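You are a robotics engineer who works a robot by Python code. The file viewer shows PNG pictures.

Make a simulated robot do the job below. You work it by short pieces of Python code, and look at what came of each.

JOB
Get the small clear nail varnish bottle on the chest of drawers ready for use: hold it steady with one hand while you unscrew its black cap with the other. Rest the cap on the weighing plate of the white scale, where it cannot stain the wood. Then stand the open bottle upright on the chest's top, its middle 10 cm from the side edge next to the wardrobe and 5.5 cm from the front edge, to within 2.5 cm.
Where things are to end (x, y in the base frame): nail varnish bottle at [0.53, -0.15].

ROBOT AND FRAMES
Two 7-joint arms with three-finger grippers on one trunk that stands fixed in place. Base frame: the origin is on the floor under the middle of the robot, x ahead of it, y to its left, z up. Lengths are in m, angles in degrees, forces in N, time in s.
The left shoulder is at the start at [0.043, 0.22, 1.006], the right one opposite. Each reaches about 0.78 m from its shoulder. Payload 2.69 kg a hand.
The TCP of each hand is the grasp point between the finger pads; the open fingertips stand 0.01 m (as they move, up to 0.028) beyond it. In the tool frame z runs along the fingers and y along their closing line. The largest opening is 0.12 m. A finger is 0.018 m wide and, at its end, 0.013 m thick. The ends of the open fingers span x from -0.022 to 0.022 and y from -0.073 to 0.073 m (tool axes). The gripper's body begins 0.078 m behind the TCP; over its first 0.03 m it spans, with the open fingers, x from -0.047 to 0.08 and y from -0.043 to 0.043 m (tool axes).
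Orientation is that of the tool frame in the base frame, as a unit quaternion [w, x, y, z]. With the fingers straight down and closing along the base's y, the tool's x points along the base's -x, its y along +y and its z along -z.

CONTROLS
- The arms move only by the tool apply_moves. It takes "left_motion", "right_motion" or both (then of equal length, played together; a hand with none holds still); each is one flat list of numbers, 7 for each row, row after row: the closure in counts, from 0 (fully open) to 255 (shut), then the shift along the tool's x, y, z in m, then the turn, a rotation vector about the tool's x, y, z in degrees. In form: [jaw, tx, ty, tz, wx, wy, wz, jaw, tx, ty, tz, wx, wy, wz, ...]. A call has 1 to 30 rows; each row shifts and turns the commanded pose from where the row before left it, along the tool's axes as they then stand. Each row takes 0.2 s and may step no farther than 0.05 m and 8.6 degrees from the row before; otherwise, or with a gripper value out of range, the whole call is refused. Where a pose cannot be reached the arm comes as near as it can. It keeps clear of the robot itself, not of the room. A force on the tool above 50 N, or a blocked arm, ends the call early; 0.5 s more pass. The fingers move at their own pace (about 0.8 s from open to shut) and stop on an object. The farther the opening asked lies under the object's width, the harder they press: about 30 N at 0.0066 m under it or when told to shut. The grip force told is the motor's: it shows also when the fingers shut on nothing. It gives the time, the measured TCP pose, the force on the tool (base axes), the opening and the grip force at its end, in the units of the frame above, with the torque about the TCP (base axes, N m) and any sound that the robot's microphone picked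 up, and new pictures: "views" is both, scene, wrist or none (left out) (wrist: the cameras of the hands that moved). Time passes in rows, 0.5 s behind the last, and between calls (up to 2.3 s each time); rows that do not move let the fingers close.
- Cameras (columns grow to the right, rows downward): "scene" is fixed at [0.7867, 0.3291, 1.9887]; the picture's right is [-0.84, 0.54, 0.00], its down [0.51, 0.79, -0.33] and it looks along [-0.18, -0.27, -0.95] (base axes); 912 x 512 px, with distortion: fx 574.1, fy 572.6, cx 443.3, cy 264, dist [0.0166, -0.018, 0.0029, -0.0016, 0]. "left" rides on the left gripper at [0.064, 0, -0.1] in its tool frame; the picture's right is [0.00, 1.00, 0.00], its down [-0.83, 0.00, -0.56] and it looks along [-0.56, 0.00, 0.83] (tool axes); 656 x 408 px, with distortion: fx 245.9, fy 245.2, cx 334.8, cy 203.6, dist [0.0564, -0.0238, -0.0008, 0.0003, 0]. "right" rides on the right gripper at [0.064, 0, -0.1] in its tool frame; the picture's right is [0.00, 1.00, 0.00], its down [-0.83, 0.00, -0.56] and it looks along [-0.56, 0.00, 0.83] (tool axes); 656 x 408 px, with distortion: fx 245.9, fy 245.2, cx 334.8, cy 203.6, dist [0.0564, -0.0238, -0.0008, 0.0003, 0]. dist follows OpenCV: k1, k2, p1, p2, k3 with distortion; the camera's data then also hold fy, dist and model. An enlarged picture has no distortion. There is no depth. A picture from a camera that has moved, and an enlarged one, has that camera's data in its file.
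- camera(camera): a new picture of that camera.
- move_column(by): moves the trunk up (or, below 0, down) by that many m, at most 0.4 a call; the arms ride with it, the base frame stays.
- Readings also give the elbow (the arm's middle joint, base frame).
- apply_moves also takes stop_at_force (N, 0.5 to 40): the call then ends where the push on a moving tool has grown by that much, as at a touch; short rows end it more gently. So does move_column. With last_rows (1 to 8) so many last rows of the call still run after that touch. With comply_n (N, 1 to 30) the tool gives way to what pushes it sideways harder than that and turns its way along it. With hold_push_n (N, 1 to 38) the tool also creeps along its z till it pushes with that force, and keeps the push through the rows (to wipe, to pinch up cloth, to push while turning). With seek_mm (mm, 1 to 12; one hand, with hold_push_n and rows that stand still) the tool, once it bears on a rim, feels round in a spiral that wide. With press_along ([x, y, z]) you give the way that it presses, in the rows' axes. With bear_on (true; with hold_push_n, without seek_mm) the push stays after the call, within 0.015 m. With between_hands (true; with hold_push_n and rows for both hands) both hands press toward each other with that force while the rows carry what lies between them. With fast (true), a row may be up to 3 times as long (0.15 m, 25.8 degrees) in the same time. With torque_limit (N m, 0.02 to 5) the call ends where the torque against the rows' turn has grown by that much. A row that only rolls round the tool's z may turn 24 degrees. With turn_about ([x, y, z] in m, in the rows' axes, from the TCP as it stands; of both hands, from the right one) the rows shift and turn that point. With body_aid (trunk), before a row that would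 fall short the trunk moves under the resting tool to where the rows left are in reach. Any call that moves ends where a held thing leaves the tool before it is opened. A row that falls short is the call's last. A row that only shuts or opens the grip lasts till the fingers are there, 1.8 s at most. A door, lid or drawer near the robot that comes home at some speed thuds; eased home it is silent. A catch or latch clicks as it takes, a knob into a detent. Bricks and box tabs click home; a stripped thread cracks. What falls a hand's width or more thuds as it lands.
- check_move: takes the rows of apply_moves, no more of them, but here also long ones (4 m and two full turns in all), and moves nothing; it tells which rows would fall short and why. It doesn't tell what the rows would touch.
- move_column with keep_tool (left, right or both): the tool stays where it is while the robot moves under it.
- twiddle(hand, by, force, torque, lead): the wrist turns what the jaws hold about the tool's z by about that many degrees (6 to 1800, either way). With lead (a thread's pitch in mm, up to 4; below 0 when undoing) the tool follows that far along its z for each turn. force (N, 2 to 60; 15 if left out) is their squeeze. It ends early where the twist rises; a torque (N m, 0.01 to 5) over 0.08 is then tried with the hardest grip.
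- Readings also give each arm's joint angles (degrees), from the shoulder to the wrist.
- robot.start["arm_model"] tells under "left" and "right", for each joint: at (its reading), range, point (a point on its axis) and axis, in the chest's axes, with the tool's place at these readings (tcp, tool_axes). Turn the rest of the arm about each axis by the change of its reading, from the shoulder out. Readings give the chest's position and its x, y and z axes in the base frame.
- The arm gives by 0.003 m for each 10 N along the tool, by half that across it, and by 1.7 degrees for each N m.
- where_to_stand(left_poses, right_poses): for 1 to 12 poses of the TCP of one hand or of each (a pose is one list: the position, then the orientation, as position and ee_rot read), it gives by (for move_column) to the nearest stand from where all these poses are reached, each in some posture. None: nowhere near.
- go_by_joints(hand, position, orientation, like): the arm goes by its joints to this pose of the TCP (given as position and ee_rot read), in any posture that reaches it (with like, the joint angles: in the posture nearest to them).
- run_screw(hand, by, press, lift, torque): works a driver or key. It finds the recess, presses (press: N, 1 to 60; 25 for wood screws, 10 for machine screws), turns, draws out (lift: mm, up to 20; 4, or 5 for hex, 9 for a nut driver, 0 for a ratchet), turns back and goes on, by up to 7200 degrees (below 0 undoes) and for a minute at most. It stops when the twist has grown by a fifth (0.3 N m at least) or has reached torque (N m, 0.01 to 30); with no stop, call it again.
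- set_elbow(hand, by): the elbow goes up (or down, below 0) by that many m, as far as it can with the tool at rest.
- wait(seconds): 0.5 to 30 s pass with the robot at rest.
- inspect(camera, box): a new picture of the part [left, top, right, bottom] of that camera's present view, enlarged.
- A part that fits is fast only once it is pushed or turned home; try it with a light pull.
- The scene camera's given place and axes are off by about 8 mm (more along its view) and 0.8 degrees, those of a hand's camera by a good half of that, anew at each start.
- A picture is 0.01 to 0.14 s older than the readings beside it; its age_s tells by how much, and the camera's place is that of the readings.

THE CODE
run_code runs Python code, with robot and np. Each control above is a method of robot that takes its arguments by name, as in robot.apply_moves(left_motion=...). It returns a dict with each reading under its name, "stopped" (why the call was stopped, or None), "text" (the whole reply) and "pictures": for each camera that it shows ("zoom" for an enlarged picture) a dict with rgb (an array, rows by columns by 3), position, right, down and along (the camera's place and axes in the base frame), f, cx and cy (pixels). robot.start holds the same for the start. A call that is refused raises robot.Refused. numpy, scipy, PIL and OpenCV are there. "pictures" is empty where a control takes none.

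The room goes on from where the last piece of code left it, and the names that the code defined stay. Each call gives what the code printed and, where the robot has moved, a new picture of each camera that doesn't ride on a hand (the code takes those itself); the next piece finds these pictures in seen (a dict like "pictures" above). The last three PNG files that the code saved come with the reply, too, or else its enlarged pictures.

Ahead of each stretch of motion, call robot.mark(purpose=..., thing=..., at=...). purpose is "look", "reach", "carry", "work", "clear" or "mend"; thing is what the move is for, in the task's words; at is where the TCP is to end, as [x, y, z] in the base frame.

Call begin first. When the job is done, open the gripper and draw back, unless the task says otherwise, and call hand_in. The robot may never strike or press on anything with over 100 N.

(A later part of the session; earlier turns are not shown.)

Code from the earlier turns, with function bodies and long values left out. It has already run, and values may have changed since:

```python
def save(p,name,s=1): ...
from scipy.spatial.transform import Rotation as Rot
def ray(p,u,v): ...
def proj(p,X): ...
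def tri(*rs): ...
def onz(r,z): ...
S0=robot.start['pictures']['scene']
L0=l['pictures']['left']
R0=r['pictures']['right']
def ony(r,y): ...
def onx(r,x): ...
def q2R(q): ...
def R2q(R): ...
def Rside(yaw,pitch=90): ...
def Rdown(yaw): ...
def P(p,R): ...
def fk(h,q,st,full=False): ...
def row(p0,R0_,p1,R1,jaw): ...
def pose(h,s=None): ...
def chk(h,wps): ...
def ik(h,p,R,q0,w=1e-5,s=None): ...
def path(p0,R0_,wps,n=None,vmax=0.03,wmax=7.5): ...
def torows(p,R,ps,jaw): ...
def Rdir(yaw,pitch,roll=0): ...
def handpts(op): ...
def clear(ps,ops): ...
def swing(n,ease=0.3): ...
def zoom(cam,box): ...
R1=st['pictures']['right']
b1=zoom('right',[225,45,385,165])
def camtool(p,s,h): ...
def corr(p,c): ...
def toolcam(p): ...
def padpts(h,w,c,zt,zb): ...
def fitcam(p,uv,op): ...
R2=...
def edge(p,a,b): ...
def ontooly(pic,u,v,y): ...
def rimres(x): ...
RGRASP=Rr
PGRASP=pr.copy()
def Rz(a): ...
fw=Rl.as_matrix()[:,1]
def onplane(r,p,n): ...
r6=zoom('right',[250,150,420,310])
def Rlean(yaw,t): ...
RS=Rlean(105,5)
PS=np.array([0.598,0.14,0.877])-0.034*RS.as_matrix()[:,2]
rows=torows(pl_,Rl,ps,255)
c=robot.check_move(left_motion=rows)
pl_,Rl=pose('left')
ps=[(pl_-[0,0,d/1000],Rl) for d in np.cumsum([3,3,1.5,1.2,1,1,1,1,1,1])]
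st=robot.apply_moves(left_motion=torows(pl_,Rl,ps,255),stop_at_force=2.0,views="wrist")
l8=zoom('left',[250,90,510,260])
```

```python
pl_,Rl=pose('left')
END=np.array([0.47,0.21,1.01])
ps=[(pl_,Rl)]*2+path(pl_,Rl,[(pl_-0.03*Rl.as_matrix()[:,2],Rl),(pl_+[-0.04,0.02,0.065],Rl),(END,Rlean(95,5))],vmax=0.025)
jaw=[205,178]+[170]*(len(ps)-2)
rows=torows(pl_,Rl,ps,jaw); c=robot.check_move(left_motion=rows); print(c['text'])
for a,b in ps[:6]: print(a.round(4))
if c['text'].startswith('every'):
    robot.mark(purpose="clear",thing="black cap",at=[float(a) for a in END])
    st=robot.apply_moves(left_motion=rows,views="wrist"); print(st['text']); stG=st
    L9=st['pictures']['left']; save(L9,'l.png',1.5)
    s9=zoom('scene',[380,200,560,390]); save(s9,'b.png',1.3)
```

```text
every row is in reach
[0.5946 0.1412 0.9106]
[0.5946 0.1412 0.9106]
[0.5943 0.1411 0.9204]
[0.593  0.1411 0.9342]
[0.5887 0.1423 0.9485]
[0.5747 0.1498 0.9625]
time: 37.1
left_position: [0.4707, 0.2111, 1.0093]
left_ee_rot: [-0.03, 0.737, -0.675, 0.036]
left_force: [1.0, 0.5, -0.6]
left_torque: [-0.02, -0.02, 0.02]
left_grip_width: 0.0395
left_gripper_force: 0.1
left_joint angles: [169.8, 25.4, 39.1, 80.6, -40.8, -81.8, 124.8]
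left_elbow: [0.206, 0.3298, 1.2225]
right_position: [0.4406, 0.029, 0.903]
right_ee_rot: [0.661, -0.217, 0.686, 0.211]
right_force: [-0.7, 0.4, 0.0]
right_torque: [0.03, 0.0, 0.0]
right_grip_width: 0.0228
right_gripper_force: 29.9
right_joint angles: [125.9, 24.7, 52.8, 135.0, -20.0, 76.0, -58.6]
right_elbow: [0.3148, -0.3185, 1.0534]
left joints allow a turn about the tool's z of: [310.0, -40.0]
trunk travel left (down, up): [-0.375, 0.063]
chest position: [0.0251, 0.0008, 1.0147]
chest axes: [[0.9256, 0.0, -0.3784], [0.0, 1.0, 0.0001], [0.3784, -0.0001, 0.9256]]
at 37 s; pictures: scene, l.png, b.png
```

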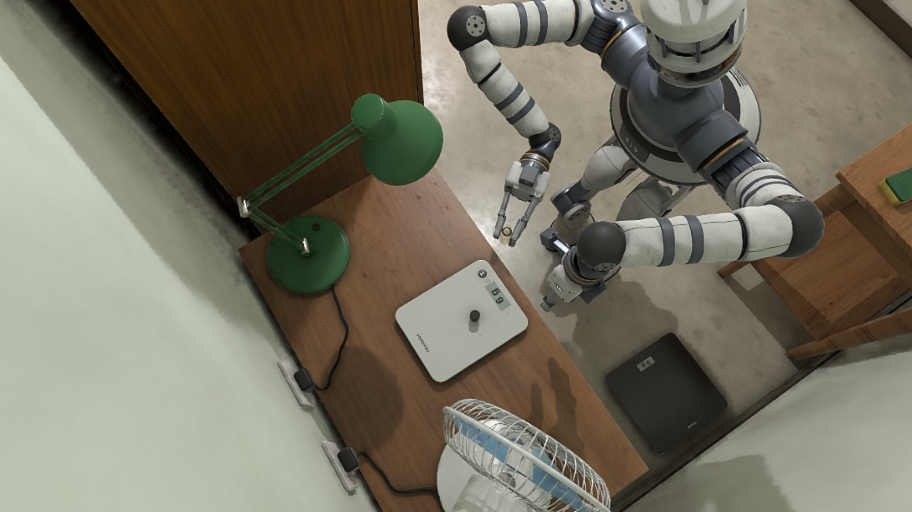

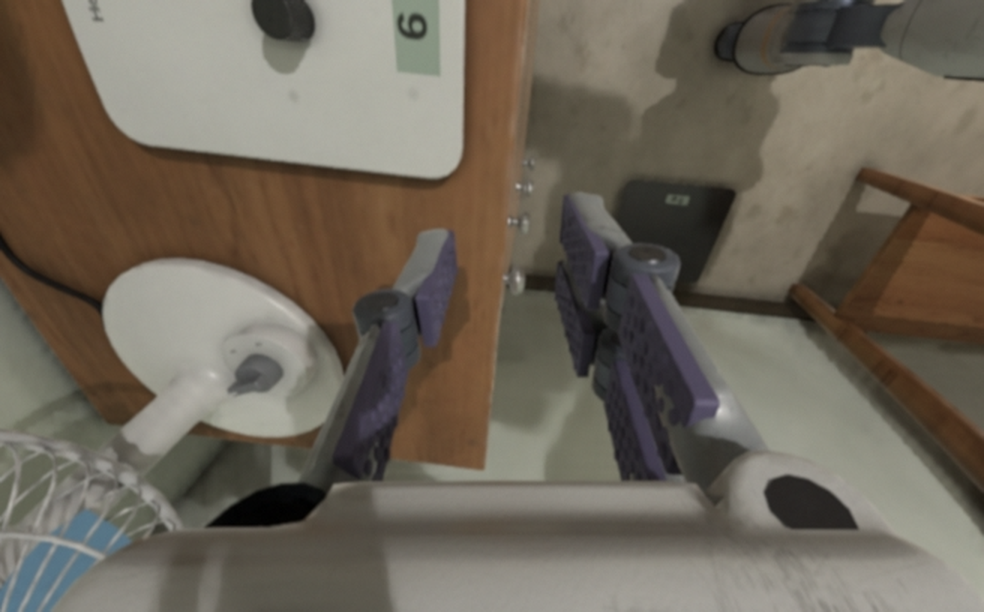

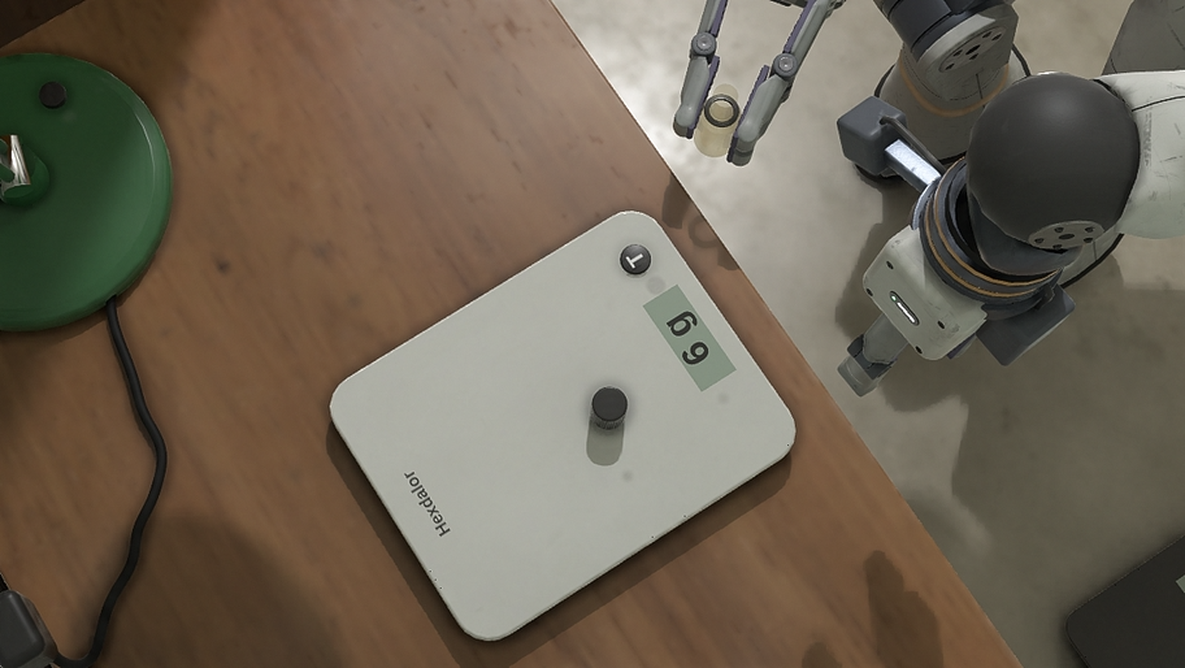

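```python
n1,c1=edge(S0,(418,0),(424,100)); n2,c2=edge(R0,(418/1.5,88/1.5),(0,305/1.5))
print('wardrobe edge at z=1',np.linalg.solve([n1[:2],n2[:2]],[c1-n1[2],c2-n2[2]]))
print('corner from right cam',onz(ray(R0,465/1.5,267/1.5),0.86),onz(ray(R0,479/1.5,491/1.5),0.86),'left cam',onz(ray(L0,123/1.5,245/1.5),0.86))
pr,Rr=pose('right')
BASET=RGRASP.inv().apply(np.array([0.5225,-0.0500,0.860])-PGRASP); print(BASET)
RF=Rz(-6)*RGRASP; PF=np.array([0.533,-0.148,0.860])-RF.apply(BASET); print(PF)
ps=path(pr,Rr,[([0.475,-0.075,0.908],Rz(3)*RGRASP),(PF+[-0.01,0.005,0.017],Rz(-5)*RGRASP),(PF+[0,0,0.008],RF)],vmax=0.018)
zt=RF.as_matrix()[:,2]
back=[(PF,RF),(PF-0.045*zt+[0,0,0.002],Rz(-4)*RGRASP),(np.array([0.44,-0.16,0.89]),Rz(8)*RGRASP),(np.array([0.415,-0.155,0.888]),Rz(16)*RGRASP)]
print(len(ps),robot.check_move(right_motion=torows(pr,Rr,ps+back,255))['text'])
q=np.array(st['right_joint angles'])
for p,R in ps+back:
    q,e=ik('right',p,R,q); X=R.apply(np.array([[x,y,-0.078] for x in(0.047,0.08) for y in(-0.043,0.043)]))+p
    print(p.round(3),q.round(0),'elbow',fk('right',q,st,True)[0][3].round(3),'body x',X[:,0].max().round(3))
```

```text
wardrobe edge at z=1 [ 0.36762004 -0.40842505]
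corner from right cam [ 0.4749 -0.2488  0.86  ] [ 0.9157 -0.2467  0.86  ] left cam [ 0.4763 -0.237   0.86  ]
[ 0.02650682 -0.00064902  0.01415265]
[ 0.52026564 -0.151488    0.887     ]
17 every row is in reach
[0.442 0.024 0.904] [126.  26.  52. 136. -21.  76. -59.] elbow [ 0.312 -0.326  1.055] body x 0.401
[0.444 0.016 0.904] [127.  27.  52. 136. -21.  75. -58.] elbow [ 0.309 -0.332  1.057] body x 0.403
[0.447 0.006 0.905] [127.  29.  51. 137. -22.  75. -58.] elbow [ 0.305 -0.341  1.058] body x 0.404
[ 0.45  -0.005  0.906] [128.  31.  50. 137. -22.  74. -58.] elbow [ 0.3   -0.35   1.059] body x 0.407
[ 0.454 -0.018  0.907] [128.  33.  49. 138. -23.  73. -58.] elbow [ 0.294 -0.361  1.061] body x 0.409
[ 0.459 -0.032  0.907] [129.  35.  48. 138. -24.  72. -58.] elbow [ 0.288 -0.371  1.062] body x 0.412
[ 0.464 -0.046  0.908] [130.  38.  47. 138. -24.  71. -57.] elbow [ 0.281 -0.382  1.062] body x 0.416
[ 0.469 -0.061  0.908] [131.  40.  46. 138. -25.  70. -57.] elbow [ 0.273 -0.392  1.063] body x 0.42
[ 0.475 -0.075  0.908] [131.  43.  45. 138. -26.  69. -57.] elbow [ 0.266 -0.402  1.063] body x 0.424
[ 0.481 -0.091  0.908] [132.  45.  44. 137. -26.  68. -56.] elbow [ 0.257 -0.411  1.063] body x 0.428
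[ 0.487 -0.106  0.908] [133.  47.  43. 137. -27.  67. -56.] elbow [ 0.249 -0.42   1.062] body x 0.432
[ 0.493 -0.121  0.907] [133.  49.  42. 136. -27.  66. -56.] elbow [ 0.243 -0.427  1.062] body x 0.436
[ 0.499 -0.133  0.906] [134.  50.  41. 135. -27.  65. -56.] elbow [ 0.238 -0.432  1.061] body x 0.44
[ 0.505 -0.141  0.905] [134.  51.  41. 134. -27.  65. -55.] elbow [ 0.235 -0.434  1.06 ] body x 0.445
[ 0.511 -0.147  0.904] [134.  51.  41. 133. -27.  64. -55.] elbow [ 0.235 -0.435  1.06 ] body x 0.449
[ 0.516 -0.15   0.899] [133.  51.  41. 132. -28.  64. -54.] elbow [ 0.237 -0.433  1.057] body x 0.454
[ 0.52  -0.151  0.895] [132.  50.  41. 130. -28.  64. -54.] elbow [ 0.239 -0.432  1.055] body x 0.458
[ 0.52  -0.151  0.887] [131.  50.  41. 130. -29.  65. -53.] elbow [ 0.242 -0.43   1.05 ] body x 0.458
[ 0.478 -0.165  0.891] [133.  58.  37. 138. -35.  64. -56.] elbow [ 0.207 -0.459  1.046] body x 0.417
[ 0.44 -0.16  0.89] [137.  71.  32. 141. -50.  45. -52.] elbow [ 0.153 -0.49   1.032] body x 0.395
[ 0.415 -0.155  0.888] [138.  79.  31. 140. -63.  32. -44.] elbow [ 0.119 -0.502  1.017] body x 0.382
at 37 s; pictures: scene
```

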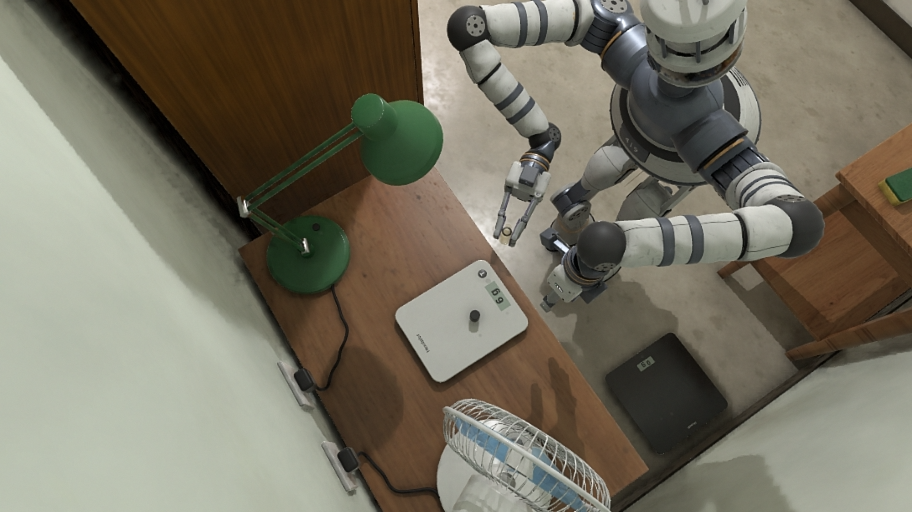

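```python
robot.mark(purpose="carry",thing="open nail varnish bottle, to its place on the chest's top",at=[float(a) for a in PF])
st=robot.apply_moves(right_motion=torows(pr,Rr,ps,255)); print(st['right_position'],st['right_force'],st['stopped'])
if not st['stopped']:
    pr,Rr=pose('right')
    ps=[(pr-[0,0,d/1000],Rr) for d in np.cumsum([2.5,2,1.2,1,1,1,1,1,1])]
    st=robot.apply_moves(right_motion=torows(pr,Rr,ps,255),stop_at_force=2.0,views="wrist"); print(st['text'])
    save(st['pictures']['right'],'r.png',1.5)
    s10=zoom('scene',[370,140,480,220]); save(s10,'b.png')
    print('bottle axis',(pose('right')[1]*RGRASP.inv()).apply([0,0,1]).round(4))
```

```text
[0.5213, -0.1531, 0.8944] [-0.5, -0.4, -0.9] None
time: 43.0
left_position: [0.4712, 0.2102, 1.0089]
left_ee_rot: [-0.029, 0.737, -0.675, 0.035]
left_force: [-0.8, 0.7, 0.1]
left_torque: [-0.01, -0.01, 0.04]
left_grip_width: 0.0395
left_gripper_force: 0.0
left_joint angles: [169.5, 25.2, 39.0, 80.2, -40.6, -81.9, 124.6]
left_elbow: [0.2093, 0.3269, 1.2235]
right_position: [0.5204, -0.1539, 0.8869]
right_ee_rot: [0.686, -0.112, 0.71, 0.109]
right_force: [0.6, -0.4, 0.6]
right_torque: [-0.04, 0.02, -0.03]
right_grip_width: 0.0228
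right_gripper_force: 29.6
right_joint angles: [130.8, 49.6, 41.0, 129.6, -29.1, 65.1, -52.9]
right_elbow: [0.2394, -0.4323, 1.0526]
right joints allow a turn about the tool's z of: [290.0, -190.0]
trunk travel left (down, up): [-0.375, 0.063]
chest position: [0.0249, 0.0009, 1.0153]
chest axes: [[0.9262, 0.0, -0.3771], [0.0, 1.0, 0.0], [0.3771, 0.0, 0.9262]]
stopped in row 8 (right hand): the force on the tool changed by as much as was asked; the commanded pose now lies on the row's line, as far along as the tool got
bottle axis [-0.0016 -0.0012  1.    ]
at 43 s; pictures: scene, r.png, b.png
```

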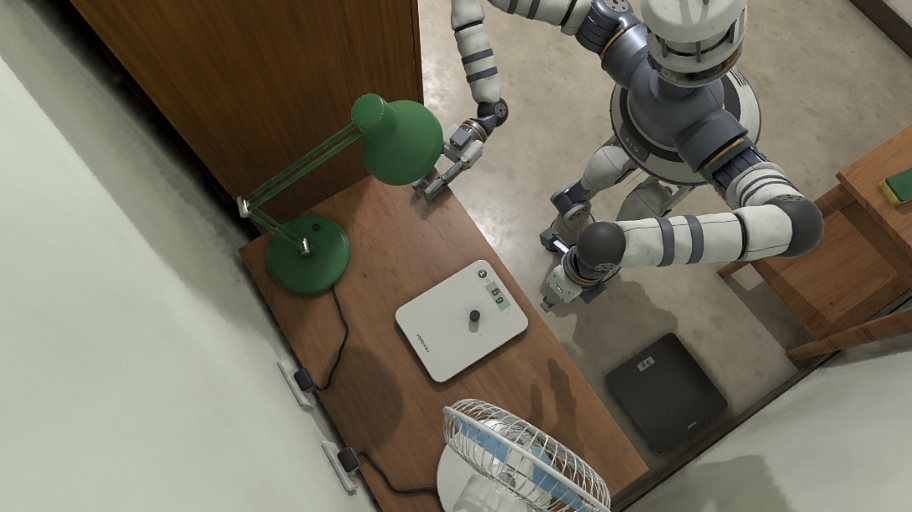

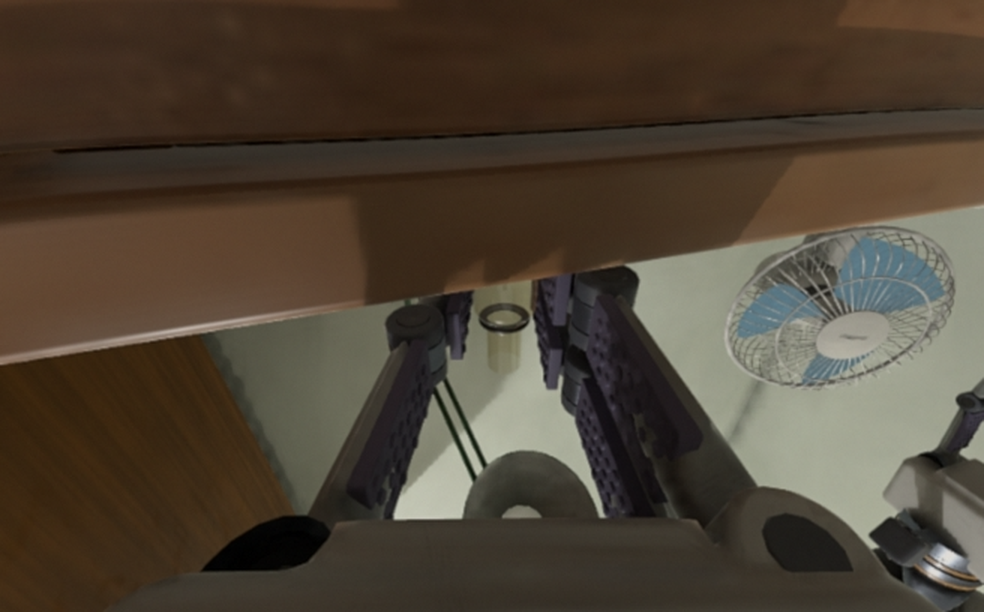

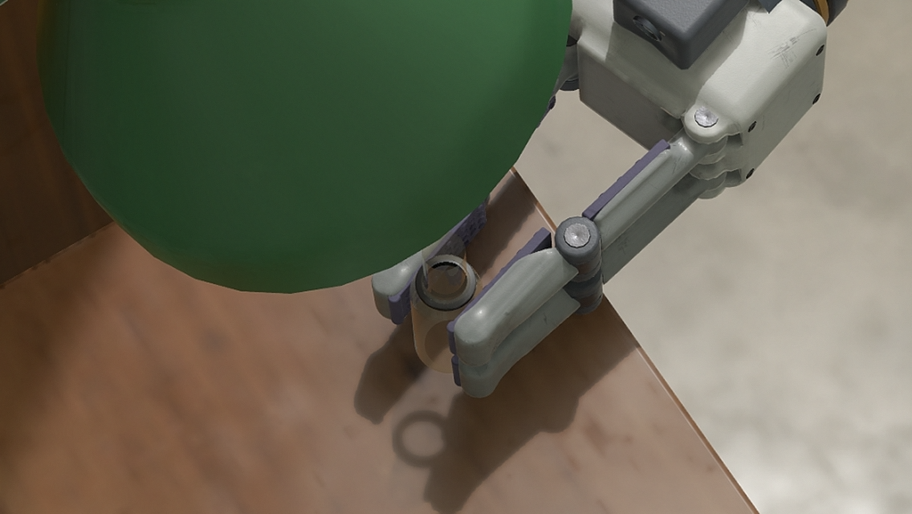

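```python
pr,Rr=pose('right'); PREL=pr+Rr.apply(BASET); print('bottle',PREL.round(4))
zt=Rr.as_matrix()[:,2]; END=np.array([0.42,-0.16,0.89])
ps=[(pr,Rr)]*3+path(pr,Rr,[(pr-0.025*zt+[0,0,0.002],Rr),(pr-0.048*zt+[0,0,0.003],Rz(2)*Rr),(END,Rz(19)*Rr)],vmax=0.016)
jaw=[200,175,140]+[128]*(len(ps)-3)
for a,b in ps: print(a.round(3),b.inv().apply(PREL-a).round(3))
rows=torows(pr,Rr,ps,jaw); c=robot.check_move(right_motion=rows); print(c['text'])
if c['text'].startswith('every'):
    robot.mark(purpose="clear",thing="open nail varnish bottle",at=[float(a) for a in END])
    st=robot.apply_moves(right_motion=rows,views="wrist"); print(st['text'])
    R11=st['pictures']['right']; save(R11,'r.png',1.5)
    s11=zoom('scene',[350,150,470,230]); save(s11,'b.png',1.5)
    s12=zoom('scene',[220,70,580,400]); save(s12,'c.png')
```

```text
bottle [ 0.5332 -0.1504  0.8599]
[ 0.52  -0.154  0.887] [ 0.027 -0.001  0.014]
[ 0.52  -0.154  0.887] [ 0.027 -0.001  0.014]
[ 0.52  -0.154  0.887] [ 0.027 -0.001  0.014]
[ 0.514 -0.156  0.888] [ 0.027 -0.001  0.02 ]
[ 0.505 -0.159  0.889] [ 0.028 -0.001  0.031]
[ 0.492 -0.163  0.89 ] [ 0.029 -0.001  0.044]
[ 0.479 -0.168  0.891] [ 0.03  -0.001  0.058]
[ 0.464 -0.169  0.892] [ 0.029 -0.009  0.072]
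[ 0.45  -0.168  0.891] [ 0.029 -0.02   0.084]
[ 0.437 -0.166  0.891] [ 0.028 -0.035  0.092]
[ 0.426 -0.163  0.89 ] [ 0.027 -0.05   0.096]
[ 0.42 -0.16  0.89] [ 0.027 -0.06   0.097]
every row is in reach
time: 46.5
left_position: [0.4712, 0.2102, 1.0089]
left_ee_rot: [-0.029, 0.737, -0.675, 0.035]
left_force: [0.1, 0.4, 0.4]
left_torque: [0.01, 0.0, -0.01]
left_grip_width: 0.0395
left_gripper_force: 0.0
left_joint angles: [169.5, 25.2, 39.0, 80.2, -40.6, -81.9, 124.5]
left_elbow: [0.2093, 0.3269, 1.2235]
right_position: [0.4188, -0.1592, 0.8907]
right_ee_rot: [0.658, -0.226, 0.685, 0.217]
right_force: [-0.2, 0.4, 0.0]
right_torque: [-0.01, 0.02, -0.01]
right_grip_width: 0.0601
right_gripper_force: 0.0
right_joint angles: [142.0, 75.7, 27.1, 141.9, -56.7, 38.1, -48.9]
right_elbow: [0.1277, -0.5009, 1.0285]
right joints allow a turn about the tool's z of: [230.0, -170.0]
trunk travel left (down, up): [-0.375, 0.063]
chest position: [0.0249, 0.0009, 1.0153]
chest axes: [[0.9262, 0.0, -0.377], [0.0, 1.0, 0.0], [0.377, 0.0, 0.9262]]
at 46 s; pictures: scene, r.png, b.png, c.png
```

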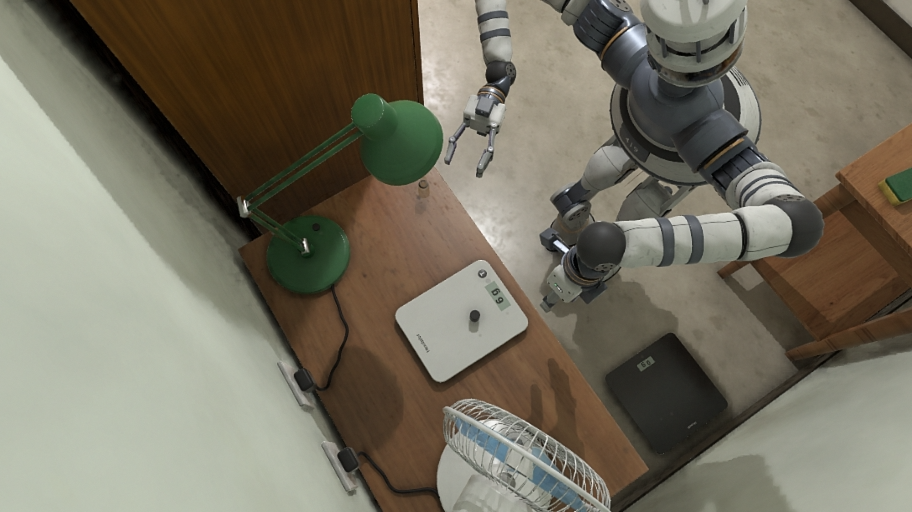

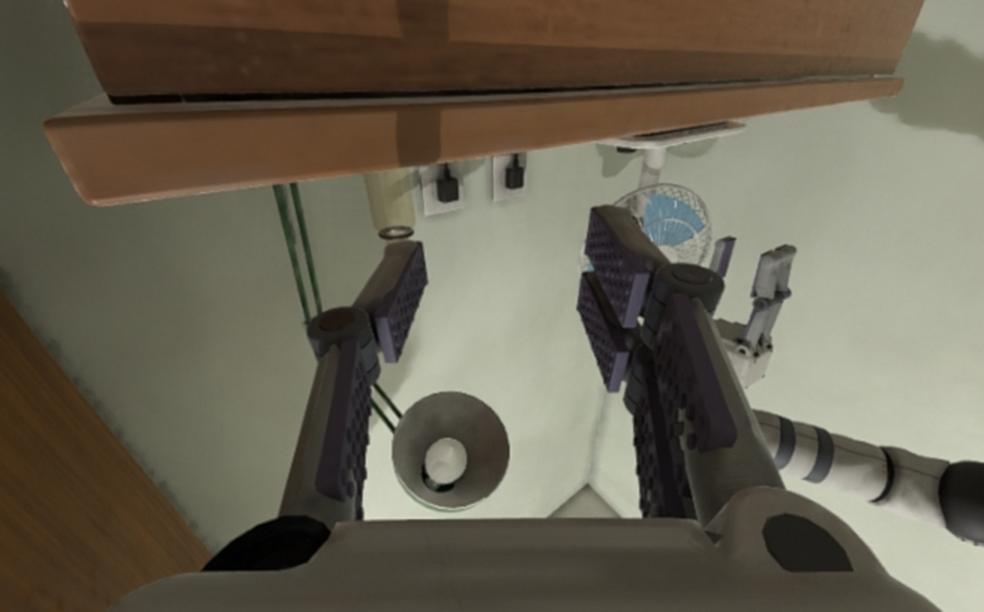

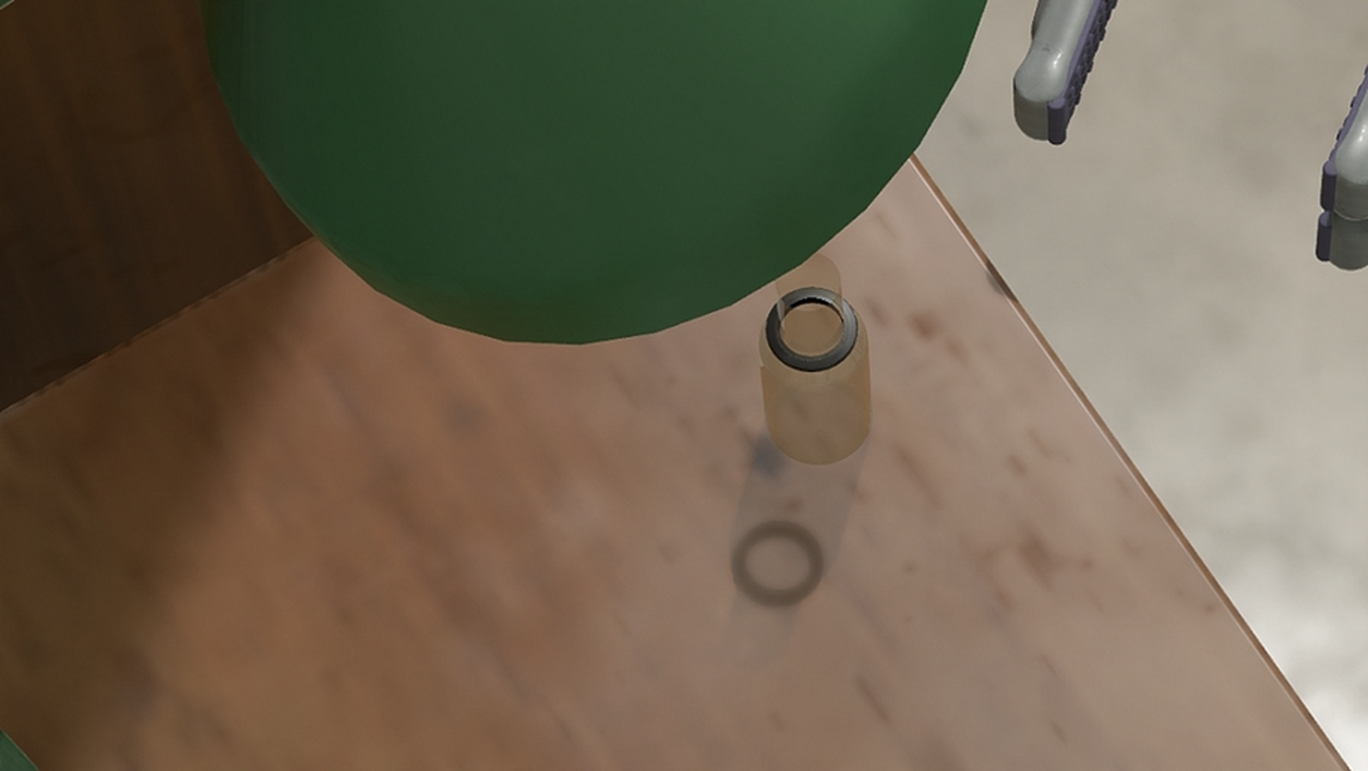

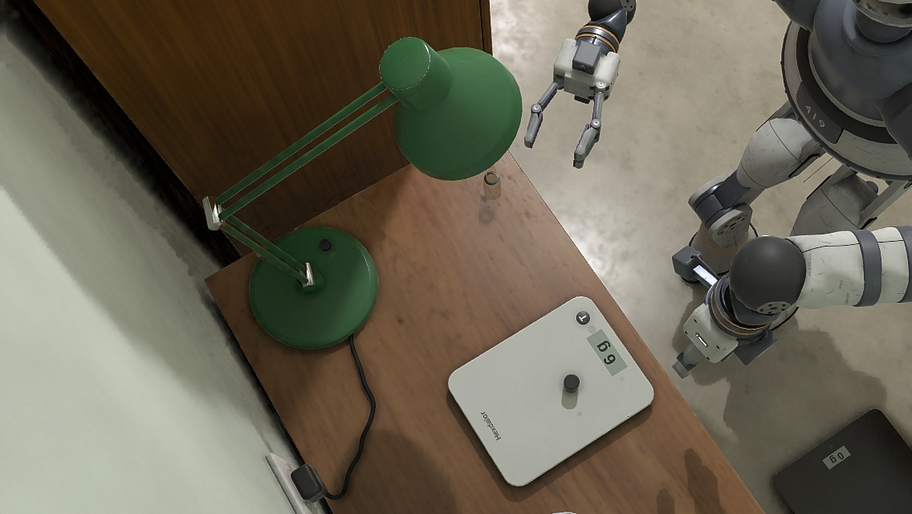

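```python
g=lambda u,v,z=0.86: onz(ray(s11,u/1.5,v/1.5),z)[:2]
b=g(818,414); print('base',b,'ring',g(812,329,0.904))
def dl(p,a,c):
    d=(c-a)/np.linalg.norm(c-a); return abs(d[0]*(p-a)[1]-d[1]*(p-a)[0])
print('front',dl(b,g(918,155),g(1350,768)),'side',dl(b,g(0,410),g(315,237)))
print('two cameras',tri(ray(s11,812/1.5,329/1.5),ray(R11,396/1.5,233/1.5)))
```

```text
base [ 0.5215 -0.1584] ring [ 0.522  -0.1575]
front 0.054065268866803434 side 0.09969683359039336
two cameras (array([ 0.5212, -0.1552,  0.9022]), [0.003, 0.003])
at 46 s; pictures: none, as the robot has not moved
```

Request:
hand_in()

```text
Handed in.
```

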